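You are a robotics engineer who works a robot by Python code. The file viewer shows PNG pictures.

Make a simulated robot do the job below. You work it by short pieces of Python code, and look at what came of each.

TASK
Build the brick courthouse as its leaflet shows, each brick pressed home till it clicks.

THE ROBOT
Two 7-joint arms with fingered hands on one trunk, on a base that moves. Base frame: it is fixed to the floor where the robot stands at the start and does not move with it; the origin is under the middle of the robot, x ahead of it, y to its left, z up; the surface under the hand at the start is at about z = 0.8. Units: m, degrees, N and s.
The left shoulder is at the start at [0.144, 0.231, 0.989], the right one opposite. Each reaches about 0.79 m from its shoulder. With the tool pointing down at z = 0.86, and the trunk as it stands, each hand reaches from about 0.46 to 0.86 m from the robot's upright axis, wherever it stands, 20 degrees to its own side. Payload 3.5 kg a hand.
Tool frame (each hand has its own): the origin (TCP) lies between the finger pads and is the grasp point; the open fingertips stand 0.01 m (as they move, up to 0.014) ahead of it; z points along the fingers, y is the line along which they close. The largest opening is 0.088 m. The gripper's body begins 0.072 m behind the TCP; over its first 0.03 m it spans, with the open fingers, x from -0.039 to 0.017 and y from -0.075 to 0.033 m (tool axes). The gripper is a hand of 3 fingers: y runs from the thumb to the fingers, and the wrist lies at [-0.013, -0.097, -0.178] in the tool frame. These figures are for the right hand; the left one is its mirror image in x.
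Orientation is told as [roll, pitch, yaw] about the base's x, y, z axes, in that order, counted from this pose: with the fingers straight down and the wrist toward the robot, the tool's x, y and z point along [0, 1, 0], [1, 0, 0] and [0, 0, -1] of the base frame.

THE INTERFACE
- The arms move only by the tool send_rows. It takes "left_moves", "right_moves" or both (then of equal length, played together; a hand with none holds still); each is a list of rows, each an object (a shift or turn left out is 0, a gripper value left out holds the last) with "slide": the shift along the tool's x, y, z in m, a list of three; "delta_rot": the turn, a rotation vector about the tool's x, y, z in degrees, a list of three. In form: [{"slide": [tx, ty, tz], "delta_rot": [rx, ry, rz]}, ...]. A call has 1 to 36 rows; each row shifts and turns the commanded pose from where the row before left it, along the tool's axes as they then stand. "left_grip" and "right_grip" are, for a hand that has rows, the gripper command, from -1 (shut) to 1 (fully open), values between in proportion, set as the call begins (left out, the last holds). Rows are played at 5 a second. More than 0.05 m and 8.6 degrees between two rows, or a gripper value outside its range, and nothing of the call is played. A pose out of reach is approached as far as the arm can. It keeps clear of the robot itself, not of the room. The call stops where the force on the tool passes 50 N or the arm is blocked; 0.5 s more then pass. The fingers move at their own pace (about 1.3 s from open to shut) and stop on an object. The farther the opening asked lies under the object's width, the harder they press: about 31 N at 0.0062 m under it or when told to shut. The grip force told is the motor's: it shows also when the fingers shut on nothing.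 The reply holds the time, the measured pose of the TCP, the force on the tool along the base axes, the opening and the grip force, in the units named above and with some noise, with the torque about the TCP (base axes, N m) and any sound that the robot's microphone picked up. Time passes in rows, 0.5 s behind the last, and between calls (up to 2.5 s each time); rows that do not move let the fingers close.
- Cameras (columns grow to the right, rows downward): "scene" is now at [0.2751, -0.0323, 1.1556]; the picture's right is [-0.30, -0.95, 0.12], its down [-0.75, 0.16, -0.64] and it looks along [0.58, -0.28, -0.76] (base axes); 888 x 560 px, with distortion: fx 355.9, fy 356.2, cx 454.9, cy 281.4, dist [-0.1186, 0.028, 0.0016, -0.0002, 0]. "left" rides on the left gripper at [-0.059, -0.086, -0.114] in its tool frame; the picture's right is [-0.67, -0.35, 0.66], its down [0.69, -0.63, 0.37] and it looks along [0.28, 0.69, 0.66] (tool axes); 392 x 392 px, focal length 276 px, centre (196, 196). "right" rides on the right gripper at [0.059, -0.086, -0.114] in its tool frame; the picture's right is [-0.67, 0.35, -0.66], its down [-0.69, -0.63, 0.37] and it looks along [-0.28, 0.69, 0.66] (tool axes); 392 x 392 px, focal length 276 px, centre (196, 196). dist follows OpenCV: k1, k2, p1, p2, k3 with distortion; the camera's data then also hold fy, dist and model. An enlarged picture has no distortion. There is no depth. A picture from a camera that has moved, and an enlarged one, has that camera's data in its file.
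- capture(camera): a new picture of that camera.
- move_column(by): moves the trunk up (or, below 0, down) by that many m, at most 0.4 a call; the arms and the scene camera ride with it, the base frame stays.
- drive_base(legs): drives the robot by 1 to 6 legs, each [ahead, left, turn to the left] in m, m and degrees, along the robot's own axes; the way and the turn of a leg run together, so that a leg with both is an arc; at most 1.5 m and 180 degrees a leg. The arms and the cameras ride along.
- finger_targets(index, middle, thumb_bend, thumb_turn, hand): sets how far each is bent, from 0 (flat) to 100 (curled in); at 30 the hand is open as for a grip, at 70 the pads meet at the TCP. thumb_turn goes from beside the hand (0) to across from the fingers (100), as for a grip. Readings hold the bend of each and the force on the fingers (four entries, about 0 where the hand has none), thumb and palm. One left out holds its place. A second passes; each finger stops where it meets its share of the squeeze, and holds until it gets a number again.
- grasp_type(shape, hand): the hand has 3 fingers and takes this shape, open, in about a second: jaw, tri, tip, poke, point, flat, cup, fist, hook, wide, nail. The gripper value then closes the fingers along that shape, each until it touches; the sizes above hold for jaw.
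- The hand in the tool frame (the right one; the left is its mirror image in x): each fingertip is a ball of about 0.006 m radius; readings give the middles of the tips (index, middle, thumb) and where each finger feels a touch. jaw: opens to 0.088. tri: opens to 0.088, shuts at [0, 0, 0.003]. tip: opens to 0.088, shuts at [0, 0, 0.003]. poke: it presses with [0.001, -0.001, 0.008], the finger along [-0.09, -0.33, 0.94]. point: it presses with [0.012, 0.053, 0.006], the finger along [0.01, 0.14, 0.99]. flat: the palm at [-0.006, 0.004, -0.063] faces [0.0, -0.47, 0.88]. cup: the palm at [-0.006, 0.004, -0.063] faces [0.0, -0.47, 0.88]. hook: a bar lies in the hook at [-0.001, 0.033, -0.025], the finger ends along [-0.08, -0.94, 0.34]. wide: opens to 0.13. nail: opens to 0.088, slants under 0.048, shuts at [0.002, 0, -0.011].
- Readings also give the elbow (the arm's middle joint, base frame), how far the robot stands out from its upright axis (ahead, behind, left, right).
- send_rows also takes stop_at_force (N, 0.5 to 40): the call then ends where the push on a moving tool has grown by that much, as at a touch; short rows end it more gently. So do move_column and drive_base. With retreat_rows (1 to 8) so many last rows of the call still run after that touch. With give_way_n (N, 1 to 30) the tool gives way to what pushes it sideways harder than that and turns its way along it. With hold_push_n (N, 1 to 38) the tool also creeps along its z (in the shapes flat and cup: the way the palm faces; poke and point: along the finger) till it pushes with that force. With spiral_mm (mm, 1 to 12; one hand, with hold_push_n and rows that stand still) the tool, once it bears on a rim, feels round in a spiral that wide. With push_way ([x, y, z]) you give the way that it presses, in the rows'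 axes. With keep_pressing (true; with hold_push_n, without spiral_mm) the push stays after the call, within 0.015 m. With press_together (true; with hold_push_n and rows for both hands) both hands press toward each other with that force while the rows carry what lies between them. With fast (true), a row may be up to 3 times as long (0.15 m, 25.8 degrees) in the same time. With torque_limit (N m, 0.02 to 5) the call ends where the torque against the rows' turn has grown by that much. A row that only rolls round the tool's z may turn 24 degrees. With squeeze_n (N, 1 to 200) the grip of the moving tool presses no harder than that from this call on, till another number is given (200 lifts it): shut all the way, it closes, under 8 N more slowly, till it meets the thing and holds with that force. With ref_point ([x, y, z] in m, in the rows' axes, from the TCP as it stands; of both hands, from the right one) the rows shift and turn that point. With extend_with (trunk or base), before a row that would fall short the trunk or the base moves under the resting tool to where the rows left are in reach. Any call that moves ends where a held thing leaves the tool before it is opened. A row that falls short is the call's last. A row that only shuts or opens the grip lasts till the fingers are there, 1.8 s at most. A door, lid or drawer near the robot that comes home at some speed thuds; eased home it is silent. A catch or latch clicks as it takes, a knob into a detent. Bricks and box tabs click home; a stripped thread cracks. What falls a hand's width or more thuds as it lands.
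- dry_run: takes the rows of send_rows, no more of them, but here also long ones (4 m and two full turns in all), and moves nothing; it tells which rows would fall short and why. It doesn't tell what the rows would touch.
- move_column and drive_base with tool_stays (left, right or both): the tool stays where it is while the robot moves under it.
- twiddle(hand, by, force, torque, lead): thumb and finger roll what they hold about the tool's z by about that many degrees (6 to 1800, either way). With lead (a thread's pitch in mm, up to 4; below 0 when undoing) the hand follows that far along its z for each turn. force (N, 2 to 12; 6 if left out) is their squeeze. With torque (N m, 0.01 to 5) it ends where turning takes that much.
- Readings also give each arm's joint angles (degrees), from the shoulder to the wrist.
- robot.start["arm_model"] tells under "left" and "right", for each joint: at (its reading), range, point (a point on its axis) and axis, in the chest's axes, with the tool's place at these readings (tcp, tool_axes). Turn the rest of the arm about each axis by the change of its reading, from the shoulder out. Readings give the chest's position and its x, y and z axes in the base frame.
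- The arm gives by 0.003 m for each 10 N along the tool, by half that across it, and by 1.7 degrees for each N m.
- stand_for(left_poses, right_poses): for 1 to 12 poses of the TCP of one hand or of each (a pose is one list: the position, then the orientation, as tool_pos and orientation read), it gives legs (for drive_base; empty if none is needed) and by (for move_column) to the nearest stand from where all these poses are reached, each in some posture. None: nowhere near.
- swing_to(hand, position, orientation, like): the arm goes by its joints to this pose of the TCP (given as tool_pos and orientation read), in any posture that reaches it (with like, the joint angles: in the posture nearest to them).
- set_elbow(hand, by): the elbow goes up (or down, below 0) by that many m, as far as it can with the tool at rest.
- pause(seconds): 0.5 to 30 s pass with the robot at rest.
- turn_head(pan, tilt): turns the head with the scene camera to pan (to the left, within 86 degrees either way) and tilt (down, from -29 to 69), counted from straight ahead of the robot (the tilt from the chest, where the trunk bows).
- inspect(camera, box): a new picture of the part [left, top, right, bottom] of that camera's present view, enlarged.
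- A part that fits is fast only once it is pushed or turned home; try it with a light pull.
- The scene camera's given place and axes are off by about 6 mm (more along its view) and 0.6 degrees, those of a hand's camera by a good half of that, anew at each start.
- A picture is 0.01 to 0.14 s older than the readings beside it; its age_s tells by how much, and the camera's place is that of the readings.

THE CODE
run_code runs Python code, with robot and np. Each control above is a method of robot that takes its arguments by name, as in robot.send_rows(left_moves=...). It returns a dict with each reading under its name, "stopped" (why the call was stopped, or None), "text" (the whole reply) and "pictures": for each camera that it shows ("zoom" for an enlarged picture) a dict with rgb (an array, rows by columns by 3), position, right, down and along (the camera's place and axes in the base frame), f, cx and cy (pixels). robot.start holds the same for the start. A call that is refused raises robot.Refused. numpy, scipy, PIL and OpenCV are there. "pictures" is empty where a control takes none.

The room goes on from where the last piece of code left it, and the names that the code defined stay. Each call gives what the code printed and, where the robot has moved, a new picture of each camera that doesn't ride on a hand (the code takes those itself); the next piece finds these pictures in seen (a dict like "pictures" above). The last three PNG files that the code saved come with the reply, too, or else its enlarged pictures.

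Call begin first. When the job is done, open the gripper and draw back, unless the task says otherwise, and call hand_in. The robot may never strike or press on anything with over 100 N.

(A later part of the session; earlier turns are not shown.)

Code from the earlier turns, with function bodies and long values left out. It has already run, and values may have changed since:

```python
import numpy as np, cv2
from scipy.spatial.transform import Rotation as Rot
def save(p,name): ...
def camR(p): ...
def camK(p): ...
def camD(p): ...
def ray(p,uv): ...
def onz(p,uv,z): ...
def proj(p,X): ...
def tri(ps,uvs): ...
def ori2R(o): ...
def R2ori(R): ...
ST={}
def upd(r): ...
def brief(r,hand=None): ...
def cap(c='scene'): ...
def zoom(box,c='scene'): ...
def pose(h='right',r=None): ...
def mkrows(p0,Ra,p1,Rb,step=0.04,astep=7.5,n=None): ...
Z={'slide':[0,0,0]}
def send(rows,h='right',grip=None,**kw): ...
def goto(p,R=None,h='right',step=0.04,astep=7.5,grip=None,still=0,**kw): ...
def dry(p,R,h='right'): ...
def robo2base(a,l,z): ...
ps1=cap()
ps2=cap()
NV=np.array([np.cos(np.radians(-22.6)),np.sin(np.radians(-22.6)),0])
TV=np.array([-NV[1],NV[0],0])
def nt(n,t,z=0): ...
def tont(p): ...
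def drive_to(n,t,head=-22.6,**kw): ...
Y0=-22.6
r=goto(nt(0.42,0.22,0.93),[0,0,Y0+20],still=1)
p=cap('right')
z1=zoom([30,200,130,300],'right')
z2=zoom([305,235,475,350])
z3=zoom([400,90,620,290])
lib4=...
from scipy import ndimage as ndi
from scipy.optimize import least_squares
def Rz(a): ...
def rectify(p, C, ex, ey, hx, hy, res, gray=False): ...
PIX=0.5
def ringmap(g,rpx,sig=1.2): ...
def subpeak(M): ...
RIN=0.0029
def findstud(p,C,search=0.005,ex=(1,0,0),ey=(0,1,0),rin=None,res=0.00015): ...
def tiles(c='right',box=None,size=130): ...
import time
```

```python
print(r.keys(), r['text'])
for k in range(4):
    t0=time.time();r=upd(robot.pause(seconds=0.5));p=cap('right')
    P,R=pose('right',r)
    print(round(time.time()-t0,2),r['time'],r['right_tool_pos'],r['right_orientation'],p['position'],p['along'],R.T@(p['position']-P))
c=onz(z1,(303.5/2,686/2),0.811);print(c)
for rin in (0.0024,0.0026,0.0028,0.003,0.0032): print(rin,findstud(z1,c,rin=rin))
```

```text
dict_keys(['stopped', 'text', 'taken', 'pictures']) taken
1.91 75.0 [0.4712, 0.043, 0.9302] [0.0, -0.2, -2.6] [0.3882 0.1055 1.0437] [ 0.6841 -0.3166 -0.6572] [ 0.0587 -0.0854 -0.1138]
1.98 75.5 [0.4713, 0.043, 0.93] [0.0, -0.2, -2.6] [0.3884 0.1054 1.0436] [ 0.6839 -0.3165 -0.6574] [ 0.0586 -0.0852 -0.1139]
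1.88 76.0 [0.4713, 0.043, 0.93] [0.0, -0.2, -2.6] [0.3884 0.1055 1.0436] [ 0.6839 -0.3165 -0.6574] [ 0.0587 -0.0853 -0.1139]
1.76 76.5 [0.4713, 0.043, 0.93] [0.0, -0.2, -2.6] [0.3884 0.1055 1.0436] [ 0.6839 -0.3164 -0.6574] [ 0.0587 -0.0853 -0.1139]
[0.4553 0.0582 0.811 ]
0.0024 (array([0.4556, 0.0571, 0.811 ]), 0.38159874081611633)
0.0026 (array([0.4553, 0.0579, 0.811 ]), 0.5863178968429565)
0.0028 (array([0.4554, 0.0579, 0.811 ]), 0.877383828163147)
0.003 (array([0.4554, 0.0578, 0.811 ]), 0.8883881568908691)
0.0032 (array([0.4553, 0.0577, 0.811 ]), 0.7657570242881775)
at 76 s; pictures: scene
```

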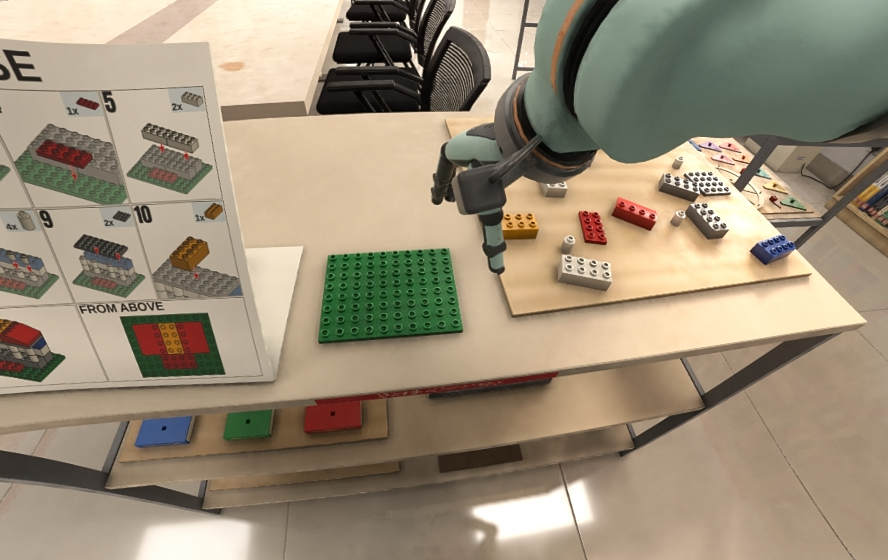

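```python
PLATE=dict(c=np.array([0.5375,0.1075,0.811]),yaw=-22.6)
def plate_pts(c,yaw,pitch=0.016):
    R=Rz(yaw)
    return np.array([c+R@np.array([(j-3.5)*pitch,-(i-4.5)*pitch,0]) for i in range(10) for j in range(8)])
def bbox(p,X,m=12,lim=(392,392)):
    uv=proj(p,X); l,t=np.maximum(uv.min(0)-m,0); r,b=np.minimum(uv.max(0)+m,lim); return l,t,r,b
def settle(h='right',n=4):
    for k in range(n):
        P0,_=pose(h); r=upd(robot.pause(seconds=0.5)); P1,_=pose(h)
        if np.linalg.norm(P1-P0)<0.00025: break
    return r
CAL=[]
def calshot():
    r=settle(); p=cap('right')
    ts=tiles('right',bbox(p,plate_pts(**PLATE)),150)
    CAL.append(dict(r=dict(ST),p=p,ts=ts)); print(len(ts),ST['right_tool_pos'],ST['right_orientation'],ST['right_joint angles'])
calshot()
for n_,t_,z_,o in [(0.45,0.27,0.86,[0,0,0]),(0.45,0.30,0.845,[0,0,45]),(0.45,0.30,0.86,[0,0,90]),(0.43,0.30,0.91,[0,10,90])]:
    r=goto(nt(n_,t_,z_),[o[0],o[1],o[2]+Y0]); 
    if r['stopped'] or 'reach' in r['text']: brief(r,'right')
    calshot()
save(np.hstack([c['p']['rgb'] for c in CAL[1:]]),'a.png')
```

```text
4 [0.4713, 0.043, 0.93] [0.0, -0.2, -2.6] [-30.8, 146.6, 77.0, 117.5, 109.4, -69.1, 83.3]
t=78.4 stop=None
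 right: pos=[0.4723, 0.0431, 0.9301] ori=[-0.1, -0.2, -3.4] F=[0.6, 0.0, 0.0] M=[-0.01, -0.01, 0.0] open=0.0877 gf=0.1
  >right hand out of reach, approached as far as the arm can: row 1 (row 1: joint 2 at its end (1 is at the shoulder); short by 0.028 m and 6.0 degrees)
  >right joints allow a turn about the tool's z of: [0.0, -60.0]
4 [0.4723, 0.0431, 0.9303] [-0.1, -0.2, -3.4] [-39.1, 146.5, 85.9, 117.2, 107.7, -75.4, 86.7]
t=79.5 stop=None
 right: pos=[0.4742, 0.0437, 0.9253] ori=[0.1, -0.1, -2.5] F=[0.0, -0.1, 0.3] M=[-0.02, 0.01, 0.03] open=0.0877 gf=0.1
  >right hand out of reach, approached as far as the arm can: row 1 (row 1: joint 2 at its end (1 is at the shoulder); short by 0.027 m and 6.0 degrees)
  >right joints allow a turn about the tool's z of: [0.0, -60.0]
4 [0.4743, 0.0438, 0.9256] [0.1, -0.1, -2.5] [-42.0, 146.7, 88.1, 117.0, 106.7, -75.7, 86.0]
t=81.3 stop=None
 right: pos=[0.4811, 0.0523, 0.9184] ori=[0.2, -0.4, 8.0] F=[0.1, 1.0, -0.2] M=[-0.03, -0.02, 0.03] open=0.0877 gf=0.1
  >right hand out of reach, approached as far as the arm can: row 2 (row 2: joint 2 at its end (1 is at the shoulder); short by 0.007 m and 3.0 degrees)
  >right joints allow a turn about the tool's z of: [0.0, -40.0]
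4 [0.4815, 0.0521, 0.918] [0.2, -0.4, 7.9] [-42.9, 146.4, 87.3, 115.5, 106.9, -67.3, 71.1]
t=82.9 stop=None
 right: pos=[0.4823, 0.0514, 0.9178] ori=[0.3, -0.3, 8.9] F=[-0.1, -0.2, 0.4] M=[-0.03, -0.02, -0.02] open=0.0877 gf=0.1
  >right hand out of reach, approached as far as the arm can: row 1 (row 1: joint 2 at its end (1 is at the shoulder); short by 0.007 m and 6.0 degrees)
  >right joints allow a turn about the tool's z of: [0.0, -40.0]
4 [0.4822, 0.0515, 0.9178] [0.3, -0.3, 8.8] [-43.3, 146.4, 87.5, 115.1, 107.3, -66.8, 69.4]
at 83 s; pictures: scene, a.png
```

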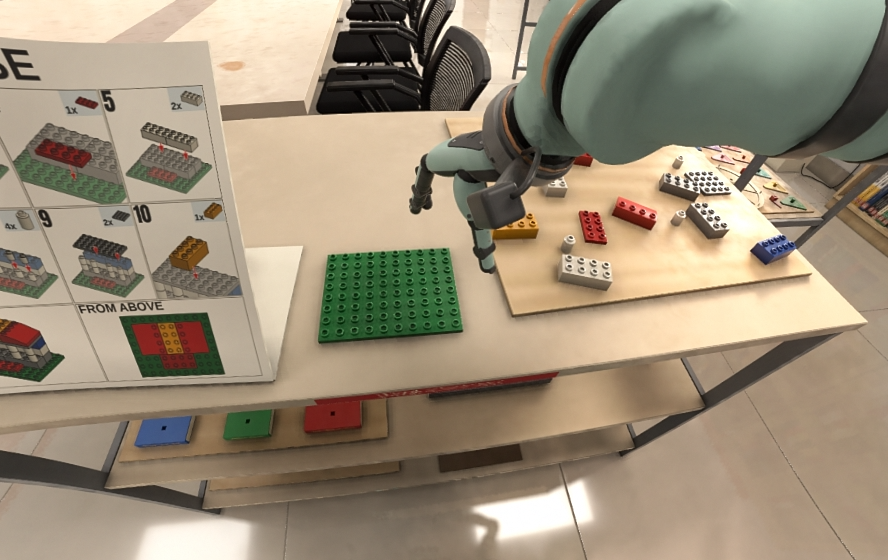

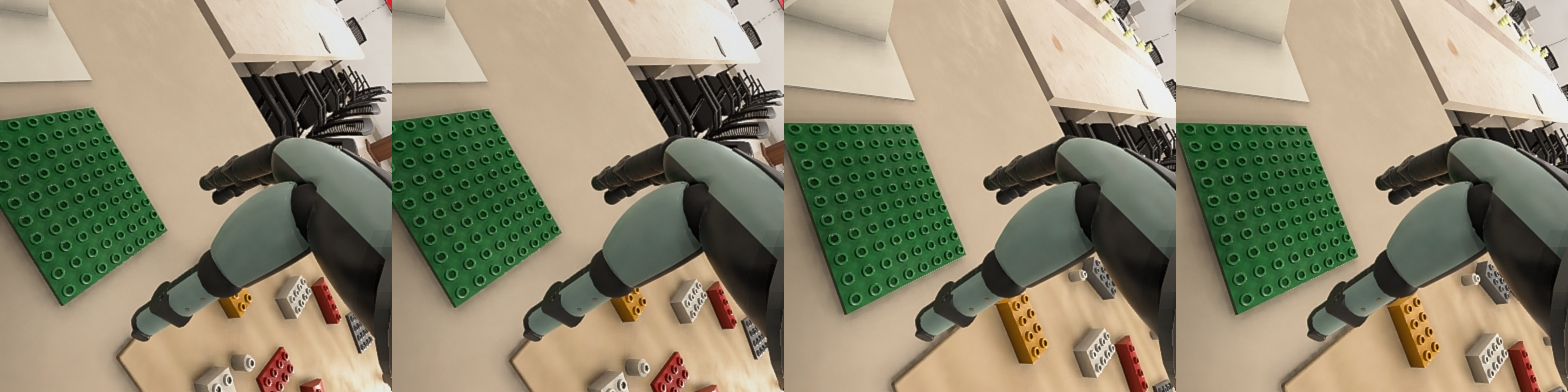

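```python
lib5 = r'''
AM=robot.start['arm_model']
def chest(r=None):
    r=r or ST
    return np.array(r['chest position']),np.array(r['chest axes']).T
def fk(q,h='right',ch=None,full=False):
    m=AM[h];R=np.eye(3);t=np.zeros(3);pts=[];axs=[]
    for k in range(7):
        a=np.array(m['axis'][k]);a=a/np.linalg.norm(a);pt=np.array(m['point'][k])
        pts.append(R@pt+t);axs.append(R@a)
        Rk=Rot.from_rotvec(a*np.radians(q[k]-m['at'][k])).as_matrix()
        t=R@(pt-Rk@pt)+t;R=R@Rk
    c,C=ch or chest()
    P=c+C@(R@np.array(m['tcp'])+t);RT=C@R@np.array(m['tool_axes']).T
    if full: return P,RT,[c+C@x for x in pts],[C@x for x in axs]
    return P,RT
def ik(P,R,q0,h='right',ch=None,wc=0.0):
    lo,hi=np.array(AM[h]['range']).T;q=np.clip(np.array(q0,float),lo+0.5,hi-0.5)
    for it in range(80):
        p,Rt,pts,axs=fk(q,h,ch,True)
        e=np.r_[P-p,0.2*Rot.from_matrix(R@Rt.T).as_rotvec()]
        if np.linalg.norm(e)<2e-4 and (wc==0 or it>40): break
        J=np.array([np.r_[np.cross(a,p-x),0.2*a] for a,x in zip(axs,pts)]).T
        Jp=J.T@np.linalg.inv(J@J.T+1e-5*np.eye(6));dq=Jp@e
        if wc:
            g=np.exp(-(q-lo)/12)-np.exp(-(hi-q)/12);dq+=(np.eye(7)-Jp@J)@g*wc
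        dq*=min(1,0.3/np.abs(dq).max());q=np.clip(q+np.degrees(dq),lo,hi)
    return q,np.linalg.norm(e),np.minimum(q-lo,hi-q).min()
def postures(P,R,h='right',ch=None,n=25,seed=0):
    rng=np.random.default_rng(seed);lo,hi=np.array(AM[h]['range']).T;out=[]
    for k in range(n):
        q,e,m=ik(P,R,rng.uniform(lo,hi),h,ch,0.4)
        if e<1e-3 and not any(np.abs(q-o[0]).max()<15 for o in out): out.append((q,m,fk(q,h,ch,True)[2][3]))
    return sorted(out,key=lambda o:-o[1])
'''
exec(lib5); open('lib5.py','w').write(lib5)
P,R=fk(ST['right_joint angles']); print(P,R2ori(R),ST['right_tool_pos'],ST['right_orientation'],ST['chest position'])
for yw in (-45,0,45,90,135):
    print('yaw',yw)
    for q,m,e in postures(nt(0.46,0.3,0.85),ori2R([0,0,Y0+yw]),n=12): print('  ',q.round(0),round(m),tont(e).round(2),e[2].round(2))
```

```text
[0.4799 0.0544 0.9209] [ 0.0526 -0.4307  8.9418] [0.4822, 0.0515, 0.9178] [0.3, -0.3, 8.8] [0.1118, 0.2816, 0.9782]
yaw -45
   [ 137.   32. -101.   96. -128.  114.  -84.] 33 [0.33 0.09] 1.12
yaw 0
   [ 133.   46.  -96.  112. -134.   88. -105.] 30 [0.33 0.02] 1.11
   [  91.   31.  -45.  111.  161.  148. -166.] 3 [0.35 0.03] 0.9
yaw 45
   [ 123.   57.  -89.  112. -117.   58. -150.] 22 [ 0.32 -0.05] 1.08
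   [  82.   35.  -33.  111. -161.  113.  170.] 2 [ 0.33 -0.01] 0.87
yaw 90
   [123.  55. -93.  95. -66.  55. 129.] 43 [ 0.32 -0.04] 1.07
   [  91.   44.  -45.   95. -113.   92.  130.] 42 [ 0.34 -0.03] 0.93
   [114.  55. -80.  95. 135. -63. -13.] 29 [ 0.33 -0.05] 1.04
   [ 154.   40. -142.   94. -153.  -41.  -75.] 5 [0.28 0.06] 1.19
yaw 135
   [ 102.   35.  -54.   71. -103.  117.   67.] 47 [0.36 0.03] 0.96
   [126.  41. -99.  71. -55.  91.  62.] 44 [0.34 0.03] 1.07
   [ 143.   33. -133.   71. -151.  -86.  -87.] 13 [0.32 0.09] 1.14
   [  96.   31.  -43.   71.  152. -128.  -25.] 12 [0.35 0.04] 0.93
   [ 145.  -18.  139.   71.  -32. -147.  -88.] 5 [0.26 0.29] 1.07
at 83 s; pictures: none, as the robot has not moved
```

```python
ch0=(np.array([0.0845,0,0.9785]),np.array([[0.9283,0,-0.3717],[0,1,0],[0.3717,0,0.9283]]).T)
def scan(a,l,q0,y0,ch=ch0,z=0.84):
    res={}
    for d in (15,-15):
        q=np.array(q0,float)
        for k in range(12):
            yw=y0+d*k
            q,e,m=ik(np.array([a,l,z]),ori2R([0,0,yw]),q,'right',ch,0.5)
            if e>1e-3: break
            res[yw]=(round(m),q.round(0))
    return dict(sorted(res.items()))
t0=time.time()
for a in (0.5,0.6):
  for l in (0,-0.15,-0.3):
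    for nm,q0,y0 in (('A',[114,55,-80,95,135,-63,-13],90),('B',[133,46,-96,112,-134,88,-105],0)):
        s=scan(a,l,q0,y0)
        print(a,l,nm,{k:v[0] for k,v in s.items()})
        if nm=='A': print('     ',[ (k,s[k][1].tolist()) for k in (0,45,90) if k in s])
print(time.time()-t0)
```

```text
0.5 0 A {-60: 4, -45: 8, -30: 11, -15: 19, 0: 23, 15: 21, 30: 20, 45: 22, 60: 26, 75: 30, 90: 37, 105: 32, 120: 25, 135: 15, 150: 4}
      [(0, [121.0, 45.0, -82.0, 121.0, 100.0, -108.0, 139.0]), (45, [108.0, 56.0, -72.0, 122.0, 90.0, -76.0, 74.0]), (90, [107.0, 56.0, -71.0, 107.0, 124.0, -65.0, -0.0])]
0.5 0 B {-165: 35, -150: 31, -135: 29, -120: 30, -105: 31, -90: 31, -75: 31, -60: 31, -45: 31, -30: 31, -15: 27, 0: 23, 15: 21, 30: 20, 45: 22, 60: 16}
0.5 -0.15 A {-75: 0, -60: 1, -45: 5, -30: 12, -15: 9, 0: 8, 15: 8, 30: 11, 45: 14, 60: 19, 75: 25, 90: 26, 105: 20, 120: 11, 135: 1}
      [(0, [89.0, 69.0, -52.0, 136.0, 98.0, -116.0, 122.0]), (45, [82.0, 81.0, -48.0, 130.0, 101.0, -73.0, 48.0]), (90, [90.0, 78.0, -58.0, 113.0, 138.0, -74.0, -17.0])]
0.5 -0.15 B {-165: 35, -150: 33, -135: 32, -120: 33, -105: 34, -90: 33, -75: 29, -60: 23, -45: 17, -30: 12, -15: 9, 0: 7, 15: 7, 30: 10, 45: 12}
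0.5 -0.3 A {-60: 5, -45: 10, -30: 9, -15: 9, 0: 11, 15: 14, 30: 19, 45: 24, 60: 30, 75: 23, 90: 10, 105: 5}
      [(0, [40.0, 90.0, -4.0, 133.0, 95.0, -93.0, 84.0]), (45, [32.0, 83.0, 6.0, 120.0, 119.0, -83.0, 18.0]), (90, [61.0, 90.0, -29.0, 103.0, 154.0, -93.0, -33.0])]
0.5 -0.3 B {-165: 28, -150: 28, -135: 29, -120: 31, -105: 31, -90: 25, -75: 19, -60: 14, -45: 10, -30: 7, -15: 7, 0: 8, 15: 11}
0.6 0 A {-75: 3, -60: 11, -45: 17, -30: 24, -15: 37, 0: 44, 15: 42, 30: 43, 45: 46, 60: 50, 75: 48, 90: 36, 105: 33, 120: 26, 135: 15, 150: 1}
      [(0, [111.0, 41.0, -73.0, 100.0, 92.0, -104.0, 117.0]), (45, [102.0, 48.0, -63.0, 98.0, 94.0, -77.0, 52.0]), (90, [100.0, 43.0, -58.0, 79.0, 128.0, -83.0, -11.0])]
0.6 0 B {-120: 1, -105: 22, -90: 31, -75: 34, -60: 34, -45: 34, -30: 35, -15: 34, 0: 34, 15: 36, 30: 36, 45: 16}
0.6 -0.15 A {-75: 6, -60: 11, -45: 18, -30: 30, -15: 31, 0: 30, 15: 31, 30: 34, 45: 38, 60: 44, 75: 39, 90: 27, 105: 21, 120: 10}
      [(0, [92.0, 64.0, -55.0, 114.0, 90.0, -104.0, 102.0]), (45, [81.0, 65.0, -42.0, 106.0, 103.0, -82.0, 35.0]), (90, [87.0, 59.0, -44.0, 85.0, 137.0, -96.0, -18.0])]
0.6 -0.15 B {-165: 19, -150: 20, -135: 24, -120: 29, -105: 34, -90: 36, -75: 36, -60: 34, -45: 31, -30: 29, -15: 28, 0: 30, 15: 30, 30: 20}
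0.6 -0.3 A {-75: 9, -60: 18, -45: 33, -30: 31, -15: 30, 0: 32, 15: 35, 30: 40, 45: 46, 60: 39, 75: 29, 90: 17, 105: 6}
      [(0, [62.0, 75.0, -22.0, 112.0, 91.0, -99.0, 75.0]), (45, [58.0, 68.0, -10.0, 98.0, 115.0, -97.0, 15.0]), (90, [73.0, 64.0, -23.0, 75.0, 147.0, -121.0, -22.0])]
0.6 -0.3 B {-165: 19, -150: 23, -135: 27, -120: 30, -105: 32, -90: 33, -75: 29, -60: 26, -45: 25, -30: 25, -15: 29, 0: 30, 15: 12}
14.527819871902466
at 83 s; pictures: none, as the robot has not moved
```

```python
def check(r):
    t=r['text']
    if r['stopped'] or 'out of reach' in t or 'fall short' in t:
        brief(r); raise RuntimeError('move fell short / stopped')
    return r
r=drive_to(-0.5,0.33)
hd=ST['robot x, y, heading'][2]
r=upd(robot.swing_to(hand='right',position=list(robo2base(0.58,-0.15,0.96)),orientation=[0,0,hd+30],like=[95,60,-55,108,97,-90,60])); brief(r,'right'); print(r['right_joint angles'],r['right_elbow'])
```

```text
base n,t [-0.5027  0.3287] -22.1 None
t=89.7 stop=None
 right: pos=[0.144, 0.1387, 0.959] ori=[0.2, 0.1, 8.1] F=[-0.3, -0.6, 0.4] M=[0.04, 0.04, 0.0] open=0.0877 gf=0.1
[96.4, 67.5, -38.1, 108.7, 114.2, -103.9, 64.9] [-0.1553, -0.0443, 1.0047]
at 90 s; pictures: scene
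```

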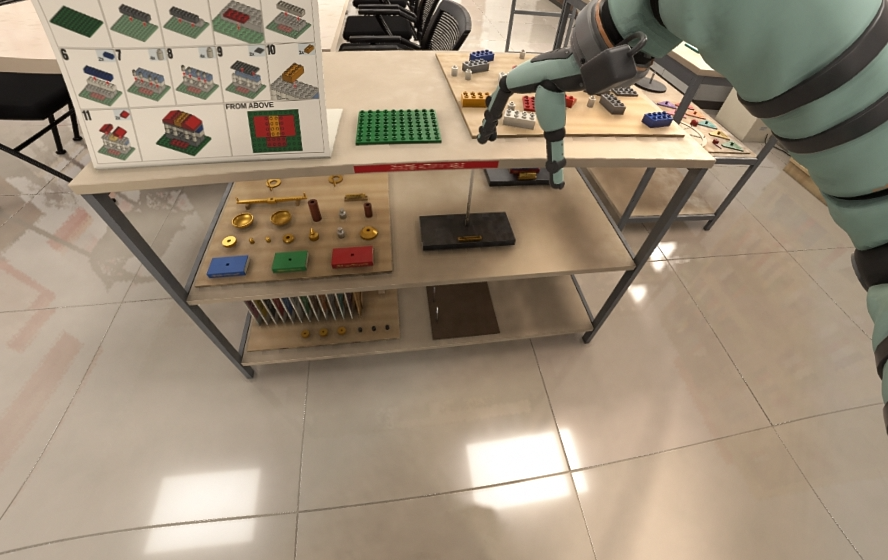

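```python
ims=[]
for sh in ('jaw','tri','tip','nail'):
    r=upd(robot.grasp_type(shape=sh,hand='right'))
    row=[]
    for op in (0.064,0.032,0.016):
        r=send([Z],grip=op/0.044-1); r=upd(robot.pause(seconds=0.5))
        print(sh,op,r['right_opening'],r['right_fingertips'],r['right_bend'])
        if op!=0.064: row.append(cv2.resize(zoom([450,50,640,200])['rgb'],None,fx=0.5,fy=0.5,interpolation=cv2.INTER_AREA))
    ims.append(np.vstack(row))
r=upd(robot.grasp_type(shape='poke',hand='right'));print(r['right_fingertips'],r['right_bend']); save(zoom([450,50,640,200]),'b.png')
save(np.hstack(ims),'a.png')
```

```text
jaw 0.064 0.0649 [[0.0045, 0.0379, 0.0041], [-0.0095, 0.0385, 0.0028], [0.0005, -0.0386, 0.0012]] [41.0, 41.0, 41.0, 99.0]
jaw 0.032 0.0322 [[0.0049, 0.0215, 0.0029], [-0.0084, 0.0217, 0.0033], [0.0001, -0.0231, 0.0021]] [55.0, 56.0, 55.0, 100.0]
jaw 0.016 0.0138 [[0.0049, 0.0138, 0.0031], [-0.0095, 0.014, 0.0022], [0.0, -0.0137, 0.0027]] [63.0, 63.0, 64.0, 100.0]
tri 0.064 0.0639 [[0.0071, 0.038, 0.0043], [-0.0066, 0.0378, 0.0037], [-0.0002, -0.039, 0.0022]] [41.0, 41.0, 42.0, 99.0]
tri 0.032 0.0305 [[0.007, 0.022, 0.0043], [-0.0075, 0.0215, 0.0032], [0.0002, -0.0221, 0.0019]] [55.0, 56.0, 57.0, 100.0]
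tri 0.016 0.0165 [[0.0063, 0.0138, 0.0024], [-0.0067, 0.0139, 0.0028], [0.0, -0.014, 0.0025]] [63.0, 63.0, 63.0, 100.0]
tip 0.064 0.0639 [[-0.0001, 0.0378, 0.0027], [-0.0067, -0.0035, -0.0389], [0.0001, -0.039, 0.0029]] [41.0, 93.0, 39.0, 100.0]
tip 0.032 0.0288 [[0.0002, 0.022, 0.004], [-0.0073, -0.0029, -0.0402], [0.0, -0.0219, 0.0034]] [54.0, 93.0, 56.0, 100.0]
tip 0.016 0.0168 [[-0.0002, 0.0131, 0.0028], [-0.0073, -0.0029, -0.0402], [-0.0001, -0.0153, 0.0021]] [63.0, 93.0, 62.0, 100.0]
nail 0.064 0.0436 [[-0.0001, 0.0287, -0.006], [-0.0071, -0.0028, -0.04], [0.0003, -0.0276, -0.0078]] [55.0, 94.0, 40.0, 100.0]
nail 0.032 0.0319 [[0.001, 0.022, -0.011], [-0.0071, -0.0028, -0.04], [0.0011, -0.0223, -0.0105]] [65.0, 93.0, 46.0, 100.0]
nail 0.016 0.0157 [[0.0025, 0.0146, -0.0105], [-0.0081, -0.0033, -0.0391], [0.0023, -0.015, -0.011]] [72.0, 93.0, 50.0, 100.0]
[[0.0011, 0.0049, 0.0045], [-0.0077, -0.0033, -0.0348], [0.0088, 0.0007, -0.0321]] [68.0, 90.0, 100.0, 95.0]
at 118 s; pictures: scene, b.png, a.png
```

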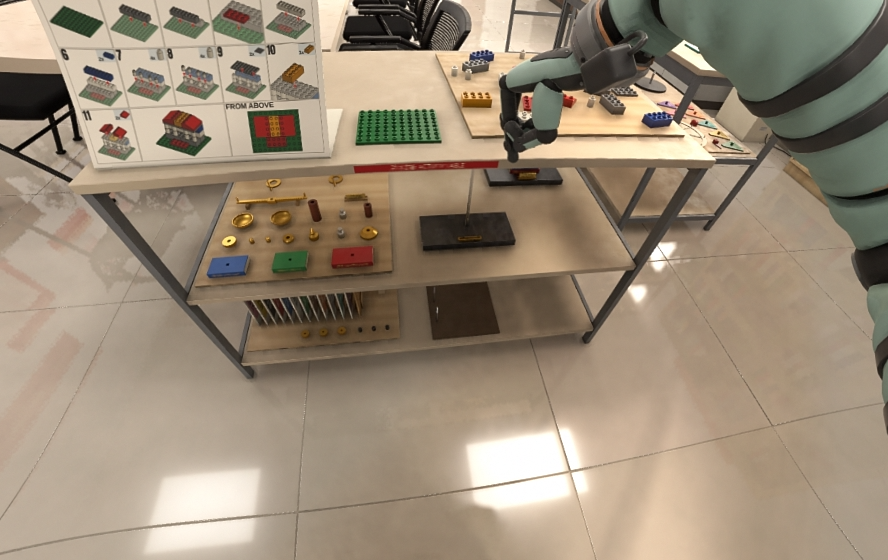

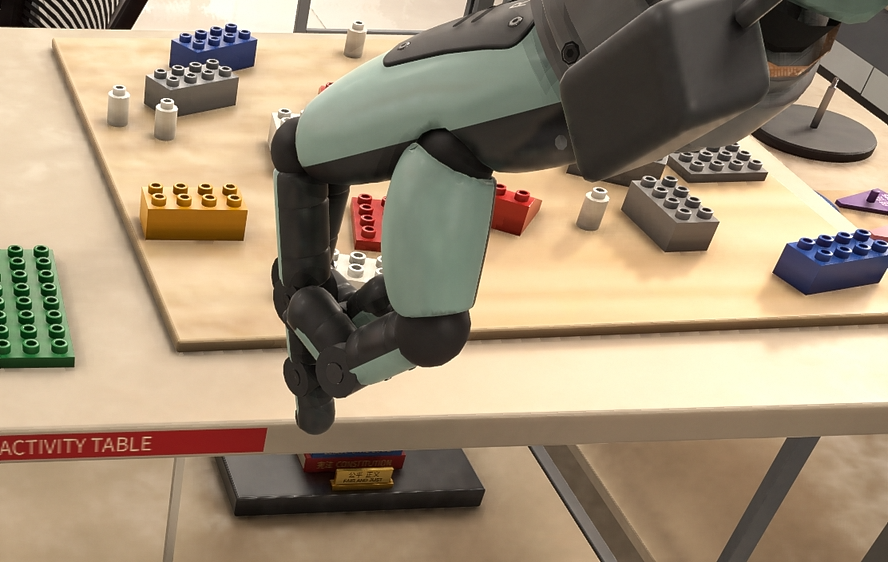

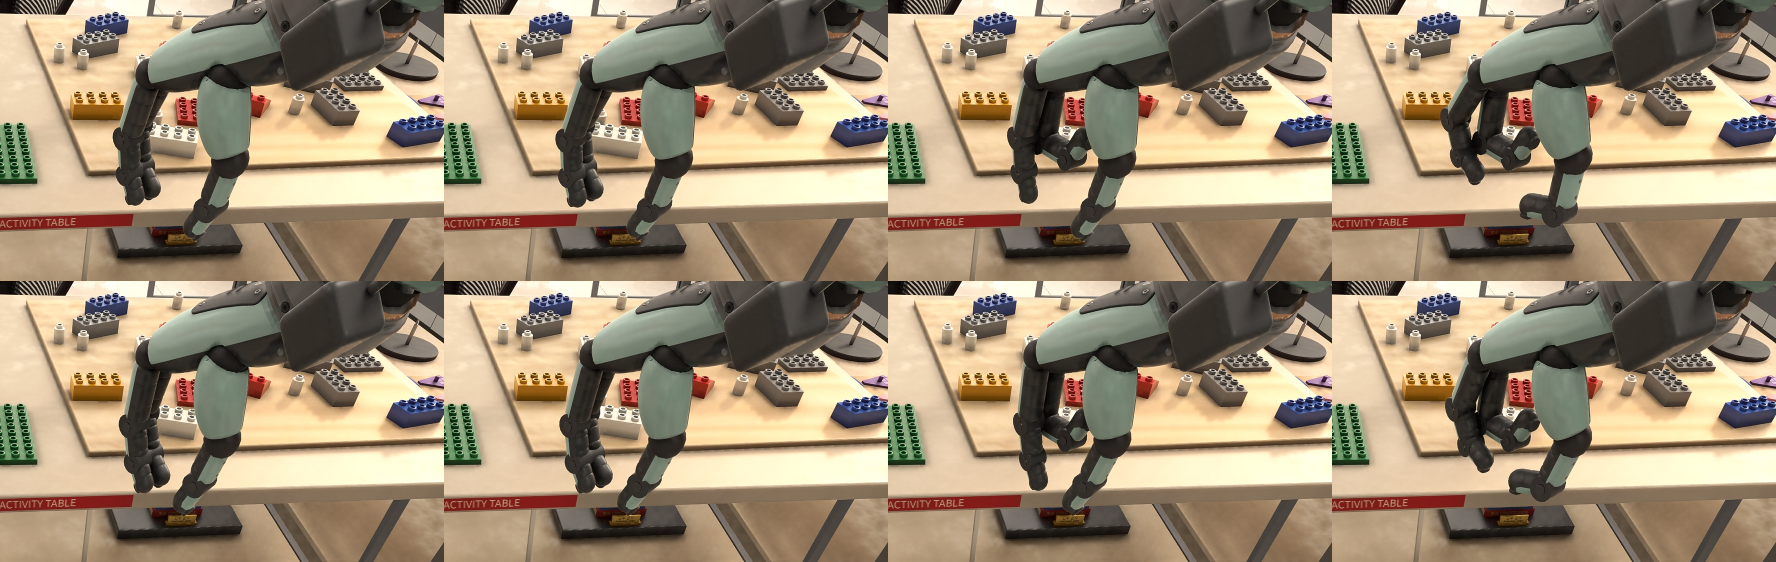

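```python
r=upd(robot.grasp_type(shape='tri',hand='right'))
r=drive_to(-0.14,0.35); brief(r,'right')
robot.turn_head(pan=-10,tilt=25)
CAL=CAL[:1]
for n_,t_,z_,o in [(0.44,0.24,0.92,[0,0,10]),(0.45,0.27,0.86,[0,0,0]),(0.45,0.30,0.845,[0,0,45]),(0.45,0.30,0.86,[0,0,90]),(0.43,0.30,0.91,[0,10,90]),(0.45,0.28,0.87,[12,0,60]),(0.47,0.26,0.85,[0,-10,-20])]:
    r=check(goto(nt(n_,t_,z_),[o[0],o[1],o[2]+Y0]))
    calshot()
save(np.hstack([c['p']['rgb'] for c in CAL[2:6]]),'a.png')
```

```text
base n,t [-0.1349  0.3486] -22.4 None
t=121.4 stop=None
 right: pos=[0.4849, 0.021, 0.9624] ori=[0.1, -0.1, 8.0] F=[0.4, 0.4, 0.6] M=[0.01, 0.02, -0.03] open=0.0834 gf=0.0
4 [0.4982, 0.0514, 0.9188] [0.0, 0.2, -12.6] [102.4, 62.8, -51.7, 114.2, 104.2, -109.6, 97.8]
6 [0.5223, 0.0758, 0.8586] [-0.1, 0.1, -22.7] [101.9, 54.8, -60.8, 112.2, 95.3, -112.1, 114.1]
4 [0.5311, 0.1059, 0.846] [0.0, -0.4, 22.4] [88.4, 52.4, -46.0, 107.4, 95.5, -89.2, 52.1]
4 [0.5316, 0.1032, 0.8599] [0.0, -0.1, 67.3] [89.8, 46.3, -39.9, 87.8, 127.8, -99.1, -1.7]
4 [0.5105, 0.112, 0.9107] [-0.1, 10.3, 67.4] [102.3, 47.9, -47.4, 88.8, 135.4, -108.5, 10.5]
4 [0.5226, 0.0841, 0.8696] [12.3, 0.0, 37.4] [88.6, 54.5, -41.7, 94.4, 121.6, -88.9, 26.8]
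6 [0.5344, 0.061, 0.8499] [-0.3, -10.0, -42.1] [107.7, 51.0, -72.2, 111.8, 93.4, -125.8, 144.5]
at 138 s; pictures: scene, a.png
```

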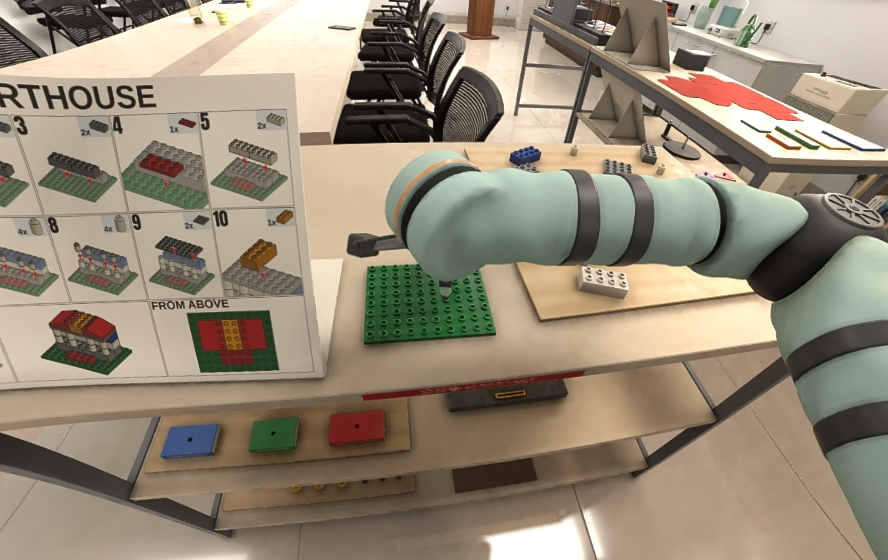

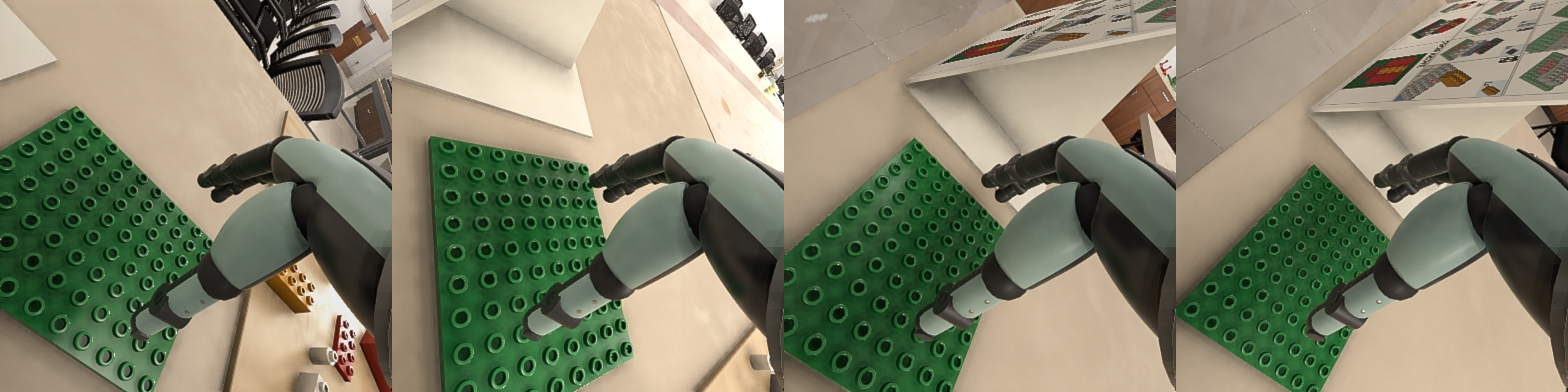

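```python
lib6 = r'''
HE={'right':np.zeros(6),'left':np.zeros(6),'scene':np.zeros(6)}
def corr(p,cam='right',x=None):
    x=HE[cam] if x is None else x
    R=camR(p);q=dict(p);q['position']=np.array(p['position'])+R.T@x[3:6]
    R2=Rot.from_rotvec(x[:3]).as_matrix()@R;q['right'],q['down'],q['along']=R2
    return q
def fproj(p,X):
    c=(np.asarray(X).reshape(-1,3)-p['position'])@np.array([p['right'],p['down'],p['along']]).T
    return c[:,:2]/c[:,2:]
def best_tile(ts,X,m=25):
    best=None;bd=-1e9
    for t in ts:
        uv=proj(t,X);h,w=t['rgb'].shape[:2];d=min(uv[0],uv[1],w-uv[0],h-uv[1])
        if d>bd:best,bd=t,d
    return best if bd>m else None
def detect(ts,pts,search=0.005,thr=0.6,ex=(1,0,0),ey=(0,1,0)):
    out=[]
    for k,X in enumerate(pts):
        t=best_tile(ts,X)
        if t is None: continue
        Y,s=findstud(t,X,search,ex,ey)
        if s>thr: out.append((k,Y,s))
    return out
'''
exec(lib6); open('lib6.py','w').write(lib6)
def calib(CAL,cam,search,x0,free_pitch=False):
    obs=[]
    pts=plate_pts(x0[6:9],x0[9])
    for c in CAL:
        ts=[corr(t,cam,x0) for t in c['ts']]
        d=detect(ts,pts,search)
        obs.append((np.array([k for k,_,_ in d]),fproj(ts[0],[Y for _,Y,_ in d])))
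    def res(x,split=False):
        P=plate_pts(x[6:9],x[9],x[10] if free_pitch else 0.016);o=[]
        for c,(k,uv) in zip(CAL,obs):
            p=corr(c['p'],cam,x);dist=(P[k]-p['position'])@p['along']
            o.append((fproj(p,P[k])-uv)*dist[:,None]*1000)
        return o if split else np.concatenate(o).ravel()
    s=least_squares(res,x0,loss='soft_l1',f_scale=0.15,x_scale=[.01]*3+[.001]*6+[1,1e-4])
    for o in res(s.x,True): print(len(o),np.median(o,0).round(2),np.median(np.abs(o)).round(3))
    return s.x,obs
x0=np.r_[np.zeros(6),PLATE['c'],PLATE['yaw'],0.016]
x1,obs=calib(CAL,'right',0.006,x0);print(x1)
x2,obs=calib(CAL,'right',0.002,x1,True);print(np.degrees(x2[:3]),x2[3:]*1000)
```

```text
23 [-0.08 -0.19] 0.108
19 [ 0.44 -2.39] 2.308
14 [-0.53  0.04] 0.394
61 [-0.77 -1.55] 0.931
16 [1.09 0.21] 0.576
31 [-0.25  1.75] 1.333
67 [0.29 0.05] 0.275
34 [12.26  4.13] 5.123
[ -0.0306   0.0026   0.0247  -0.0013   0.0072  -0.0047   0.5313   0.1036   0.8113 -21.2077   0.016 ]
Traceback (most recent call last):
  File "code34", line 46, in <module>
    x2,obs=calib(CAL,'right',0.002,x1,True);print(np.degrees(x2[:3]),x2[3:]*1000)
           ~~~~~^^^^^^^^^^^^^^^^^^^^^^^^^^^
  File "code34", line 41, in calib
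    s=least_squares(res,x0,loss='soft_l1',f_scale=0.15,x_scale=[.01]*3+[.001]*6+[1,1e-4])
  File "code34", line 38, in res
    p=corr(c['p'],cam,x);dist=(P[k]-p['position'])@p['along']
                               ~^^^
IndexError: arrays used as indices must be of integer (or boolean) type
at 138 s; pictures: none, as the robot has not moved
```

```python
def topview(p,C,h=0.1,res=0.0005,pts=None,yaw=Y0,hy=None):
    R=Rz(yaw);ex=-R[:,1];ey=R[:,0];hy=hy or h
    im,ok=rectify(p,C,ex,ey,h,hy,res);im=im.copy()
    if pts is not None:
        for X in pts:
            d=np.array(X)-C;cv2.circle(im,(int(round((d@ex+h)/res)),int(round((hy-d@ey)/res))),2,(255,0,0),-1)
    return im
ims=[topview(c['p'],PLATE['c'],pts=plate_pts(**PLATE)) for c in CAL]
save(np.vstack([np.hstack(ims[:4]),np.hstack(ims[4:])]),'a.png')
```

```text
at 138 s; pictures: a.png
```

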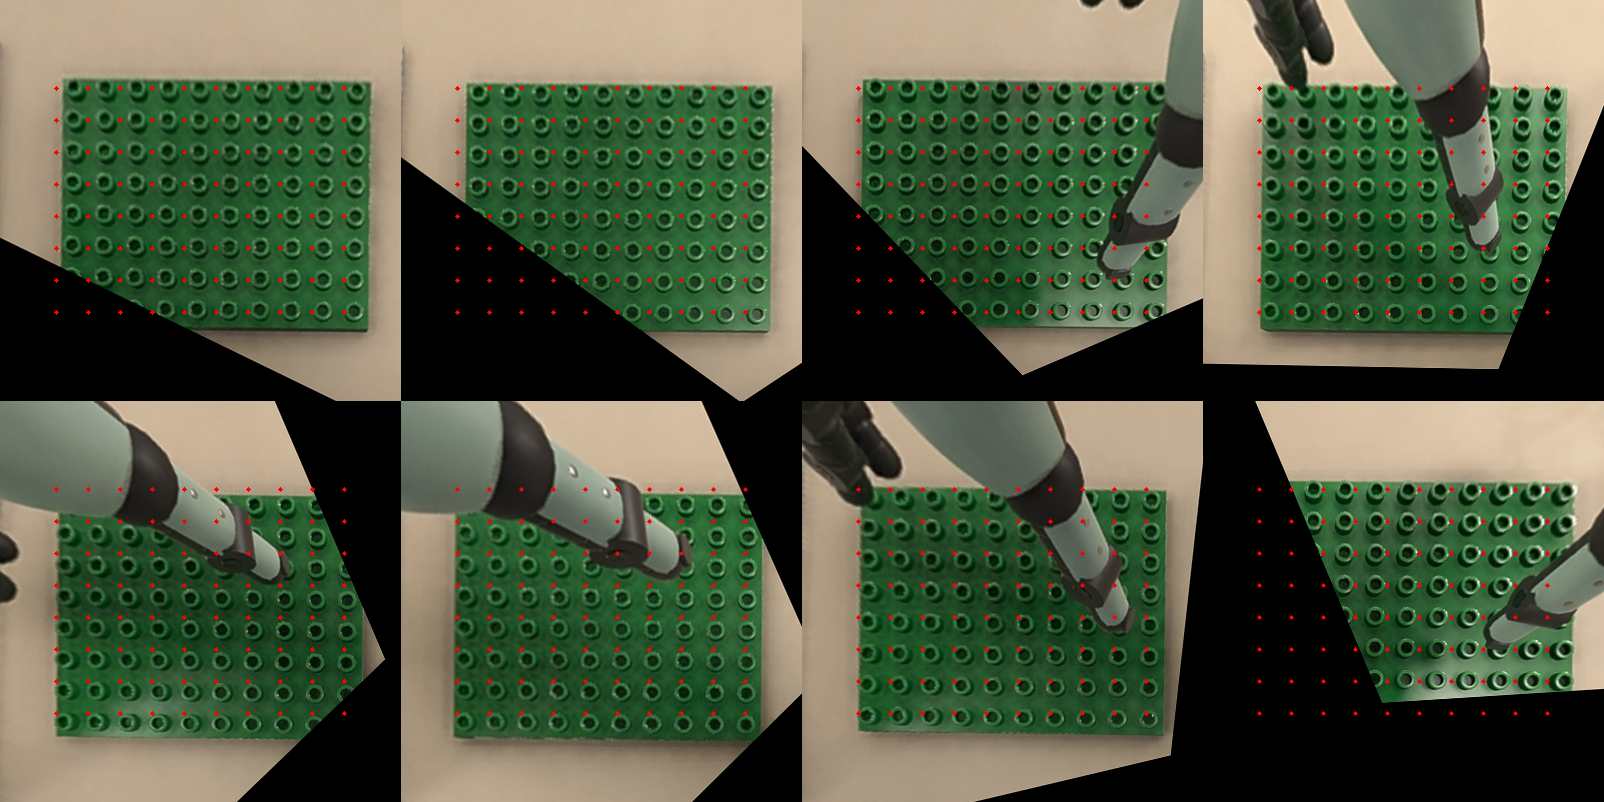

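```python
x0=np.r_[np.zeros(6),PLATE['c']-0.007*TV-0.002*NV-[0,0,0.002],-23,0.016]
x1,obs=calib(CAL,'right',0.006,x0);print(x1)
x2,obs=calib(CAL,'right',0.002,x1,True);print(np.degrees(x2[:3]),x2[3:]*1000)
x3,obs=calib(CAL,'right',0.002,x1,False);print(np.degrees(x3[:3]),x3[3:]*1000)
```

```text
73 [-0.24  0.19] 0.218
64 [ 1.02 -1.56] 1.24
61 [0.22 1.15] 0.501
58 [-0.82 -0.55] 0.726
11 [0.62 0.35] 0.451
27 [0.03 0.52] 0.284
62 [ 0.05 -0.04] 0.066
39 [-0.12  0.  ] 0.039
[ -0.0017   0.0058   0.0058   0.0005   0.0021  -0.0073   0.5299   0.1027   0.8117 -22.8166   0.016 ]
72 [-0.09 -0.03] 0.068
23 [ 1.   -1.72] 1.424
61 [0.36 0.92] 0.53
61 [-0.97 -0.6 ] 0.731
60 [0.11 0.  ] 0.064
63 [-0.18  0.12] 0.137
67 [ 0.21 -0.02] 0.106
41 [-0.13  0.03] 0.072
[-0.0873  0.6574  0.0992] [     0.5439      3.9475     -4.6745    529.442     102.0942    810.2142 -22977.9821     15.8536]
72 [-0.08  0.1 ] 0.108
23 [ 1.12 -1.6 ] 1.43
61 [0.27 0.91] 0.461
61 [-1.11 -0.66] 0.865
60 [0.21 0.11] 0.184
63 [-0.2  -0.01] 0.044
67 [ 0.13 -0.04] 0.107
41 [-0.17 -0.09] 0.147
[0.0071 0.535  0.1818] [     0.5797      3.0319     -6.3137    529.7413    102.2695    810.1233 -22984.377      16.    ]
at 138 s; pictures: none, as the robot has not moved
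```

```python
def view_obs(c,x,cam='right',search=0.004):
    ts=[corr(t,cam,x) for t in c['ts']]
    d=detect(ts,plate_pts(x[6:9],x[9]),search)
    return np.array([k for k,_,_ in d]),fproj(ts[0],[Y for _,Y,_ in d])
OBS=[view_obs(c,x2) for c in CAL]
for c,(k,uv) in zip(CAL,OBS):
    p=corr(c['p'],'right',x2);P0=plate_pts(np.zeros(3),0,0.016)[k]
    def res(y):
        P=P0@Rot.from_euler('xyz',y[3:],degrees=True).as_matrix().T+y[:3]
        return ((fproj(p,P)-uv)*((P-p['position'])@p['along'])[:,None]*1000).ravel()
    s=least_squares(res,np.r_[x2[6:9],0,0,x2[9]],loss='soft_l1',f_scale=0.1,x_scale=[.001]*3+[1]*3)
    print(len(k),(tont(s.x[:3])*1000).round(2),(s.x[2]*1000).round(2),s.x[3:].round(2),np.median(np.abs(s.fun)).round(3),c['r']['robot x, y, heading'],c['r']['chest position'], (tont(fk(c['r']['right_joint angles'],'right',chest(c['r']))[0]-c['r']['right_tool_pos'])*1000).round(1))
```

```text
72 [450.74 298.1 ] 808.35 [  0.07   0.25 -22.96] 0.016 [0.0341, 0.3133, -22.1] [0.11, 0.2808, 0.9794] [-4.  -0.7]
64 [449.09 297.17] 806.98 [  0.21   0.28 -22.85] 0.012 [0.0091, 0.3738, -22.4] [0.0859, 0.3444, 0.9783] [-2.4  1.2]
62 [450.35 298.42] 809.65 [  0.22   0.18 -22.95] 0.019 [0.0091, 0.3738, -22.4] [0.0861, 0.3445, 0.9783] [-3.  -0.1]
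61 [451.43 297.2 ] 808.98 [ -0.08   0.27 -22.98] 0.02 [0.0091, 0.3738, -22.4] [0.0861, 0.3444, 0.9783] [-3.4 -1.4]
60 [449.95 298.45] 808.78 [ -0.25   0.23 -22.98] 0.014 [0.0091, 0.3738, -22.4] [0.086, 0.3458, 0.9787] [-4.9  1. ]
63 [450.24 298.41] 808.47 [ -0.23   0.35 -22.92] 0.013 [0.0091, 0.3738, -22.4] [0.0859, 0.346, 0.9787] [-4.8  2. ]
67 [450.18 298.59] 808.12 [ -0.02   0.33 -22.89] 0.018 [0.0091, 0.3738, -22.4] [0.086, 0.3457, 0.9784] [-4.3  1.8]
41 [449.93 297.22] 809.49 [  0.17   0.17 -22.87] 0.018 [0.0091, 0.3738, -22.4] [0.086, 0.346, 0.9784] [-3.8  1.2]
at 138 s; pictures: none, as the robot has not moved
```

```python
HE['right']=x2[:6].copy(); PLATE=dict(c=nt(0.4502,0.298,0.8085),yaw=-22.93)
def fit_rigid(p,P0,uv,y0,fix_tilt=False):
    def res(y):
        e=[0,0,y[5]] if fix_tilt else y[3:]
        P=P0@Rot.from_euler('xyz',e,degrees=True).as_matrix().T+y[:3]
        return ((fproj(p,P)-uv)*((P-p['position'])@p['along'])[:,None]*1000).ravel()
    s=least_squares(res,y0,loss='soft_l1',f_scale=0.08,x_scale=[.001]*3+[1]*3)
    return s.x,float(np.median(np.abs(s.fun)))
def plate_fix(box=(20,170,220,370)):
    t=corr(zoom(box,'right'))
    d=detect([t],plate_pts(**PLATE),0.004);k=[a for a,_,_ in d]
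    y,e=fit_rigid(t,plate_pts(np.zeros(3),0)[k],fproj(t,[Y for _,Y,_ in d]),np.r_[PLATE['c'],0,0,PLATE['yaw']])
    return y,e,len(k)
def show(tag=''):
    y,e,n=plate_fix(); P,_=pose()
    print(tag,ST['time'],'tcp',(np.r_[tont(P),P[2]]*1000).round(1),ST['right_orientation'],'plate',(np.r_[tont(y),y[2]]*1000).round(2),y[3:].round(2),round(e,3),n)
r=check(goto(nt(0.46,0.29,0.85),[0,0,Y0+20])); show('arrive')
for k in range(4): upd(robot.pause(seconds=0.5)); show('wait')
for d in ([0.002,0,0],[-0.002,0,0],[0,0.002,0],[0,-0.002,0],[0,0,0.01],[0,0,-0.01]):
    send([{'slide':d}]); show(str(d)); upd(robot.pause(seconds=0.5)); show('   wait')
```

```text
arrive 140.0 tcp [460.6 289.4 849.7] [0.1, -0.2, -3.0] plate [452.42 298.   809.24] [  0.04   0.23 -23.  ] 0.015 39
wait 140.5 tcp [460.9 290.  850.2] [0.2, -0.3, -3.0] plate [452.4  297.73 809.06] [  0.     0.23 -22.96] 0.02 39
wait 141.0 tcp [460.9 290.  850.2] [0.2, -0.3, -3.0] plate [450.44 297.71 809.25] [  0.11   0.21 -22.94] 0.014 41
wait 141.5 tcp [460.9 290.  850.2] [0.2, -0.1, -3.1] plate [450.42 297.71 809.28] [  0.1    0.21 -22.94] 0.016 41
wait 142.0 tcp [460.9 290.  850.2] [0.2, -0.1, -3.1] plate [450.44 297.72 809.25] [  0.1    0.21 -22.94] 0.014 41
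[0.002, 0, 0] 142.5 tcp [460.  290.9 849.9] [0.2, -0.1, -3.1] plate [449.63 296.79 808.43] [  0.2    0.25 -22.91] 0.018 41
   wait 143.0 tcp [460. 291. 850.] [0.2, -0.1, -3.1] plate [449.72 296.6  808.36] [  0.2    0.28 -22.91] 0.015 41
[-0.002, 0, 0] 143.4 tcp [460.3 291.7 850.6] [0.2, -0.2, -3.1] plate [450.7  296.87 807.51] [  0.1    0.22 -22.92] 0.019 40
   wait 143.9 tcp [460.5 291.7 850.6] [0.1, -0.2, -3.1] plate [450.59 297.03 807.41] [  0.12   0.22 -22.91] 0.017 40
[0, 0.002, 0] 144.6 tcp [463.3 291.4 848.9] [0.2, -0.2, -3.0] plate [451.15 297.81 809.39] [  0.01   0.13 -22.93] 0.014 39
   wait 145.1 tcp [463.1 291.3 850.7] [0.2, -0.2, -3.0] plate [451.3  296.9  808.64] [  0.12   0.19 -22.84] 0.014 38
[0, -0.002, 0] 145.6 tcp [460.1 289.9 850. ] [0.2, -0.2, -3.2] plate [451.12 298.24 808.36] [  0.12   0.21 -22.95] 0.013 40
   wait 146.1 tcp [460.2 289.9 850.1] [0.2, -0.2, -3.2] plate [451.09 298.26 808.27] [  0.13   0.2  -22.96] 0.017 40
[0, 0, 0.01] 146.6 tcp [460.7 289.5 839.9] [0.1, -0.2, -3.1] plate [450.5  297.48 807.18] [  0.07   0.13 -23.  ] 0.017 38
   wait 147.1 tcp [460.5 289.4 839.4] [0.2, -0.3, -3.1] plate [450.48 297.43 807.76] [  0.04   0.18 -23.02] 0.018 38
[0, 0, -0.01] 147.7 tcp [459.7 289.6 850.4] [0.2, -0.3, -3.1] plate [450.44 298.34 808.7 ] [  0.12   0.2  -22.97] 0.014 41
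   wait 148.2 tcp [459.9 289.5 850.3] [0.2, -0.3, -3.1] plate [450.48 298.41 808.26] [  0.14   0.2  -22.97] 0.015 41
at 148 s; pictures: scene, 287_zoom.png, 289_zoom.png, 291_zoom.png
```

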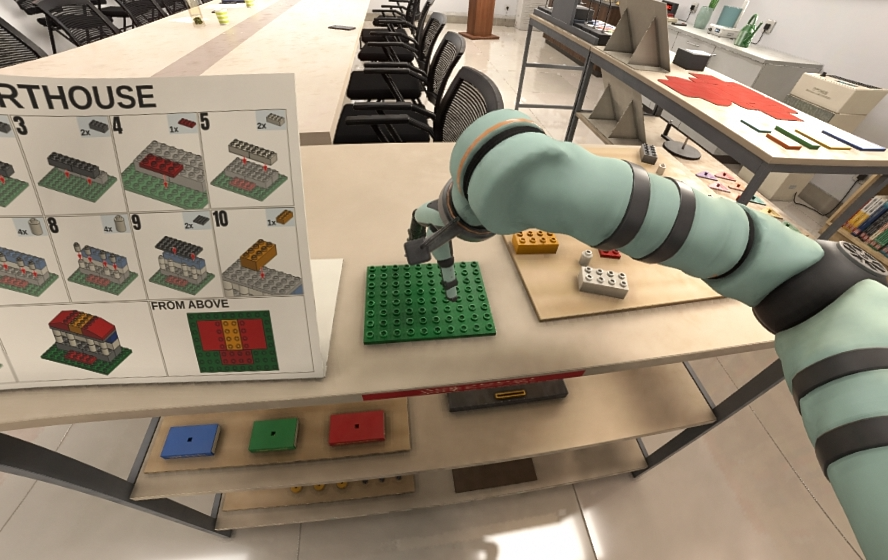

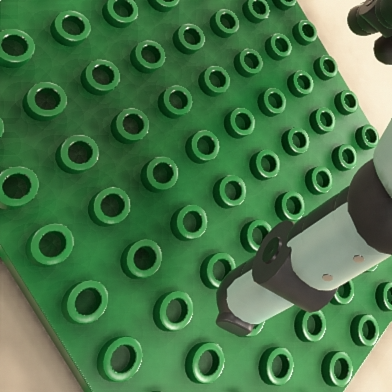

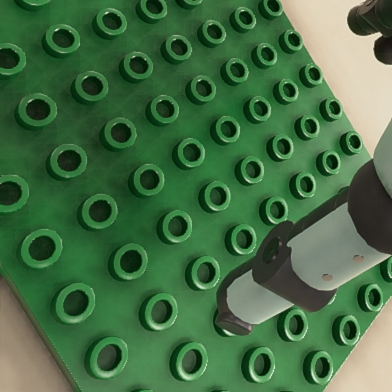

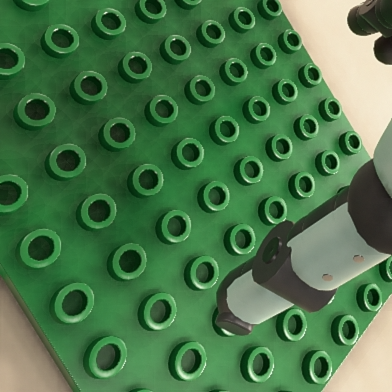

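```python
r=check(goto(nt(0.42,0.12,0.95),[0,0,Y0+20]))
robot.turn_head(pan=-10,tilt=25); upd(robot.pause(seconds=0.5))
zs=[z2,zoom([355,250,505,350])]
pts=plate_pts(**PLATE)
save(np.hstack([topview(z,PLATE['c'],pts=pts) for z in zs]+[topview(z,PLATE['c'],pts=pts) for z in (ps1,ps2)]),'a.png')
```

```text
at 152 s; pictures: scene, a.png
```

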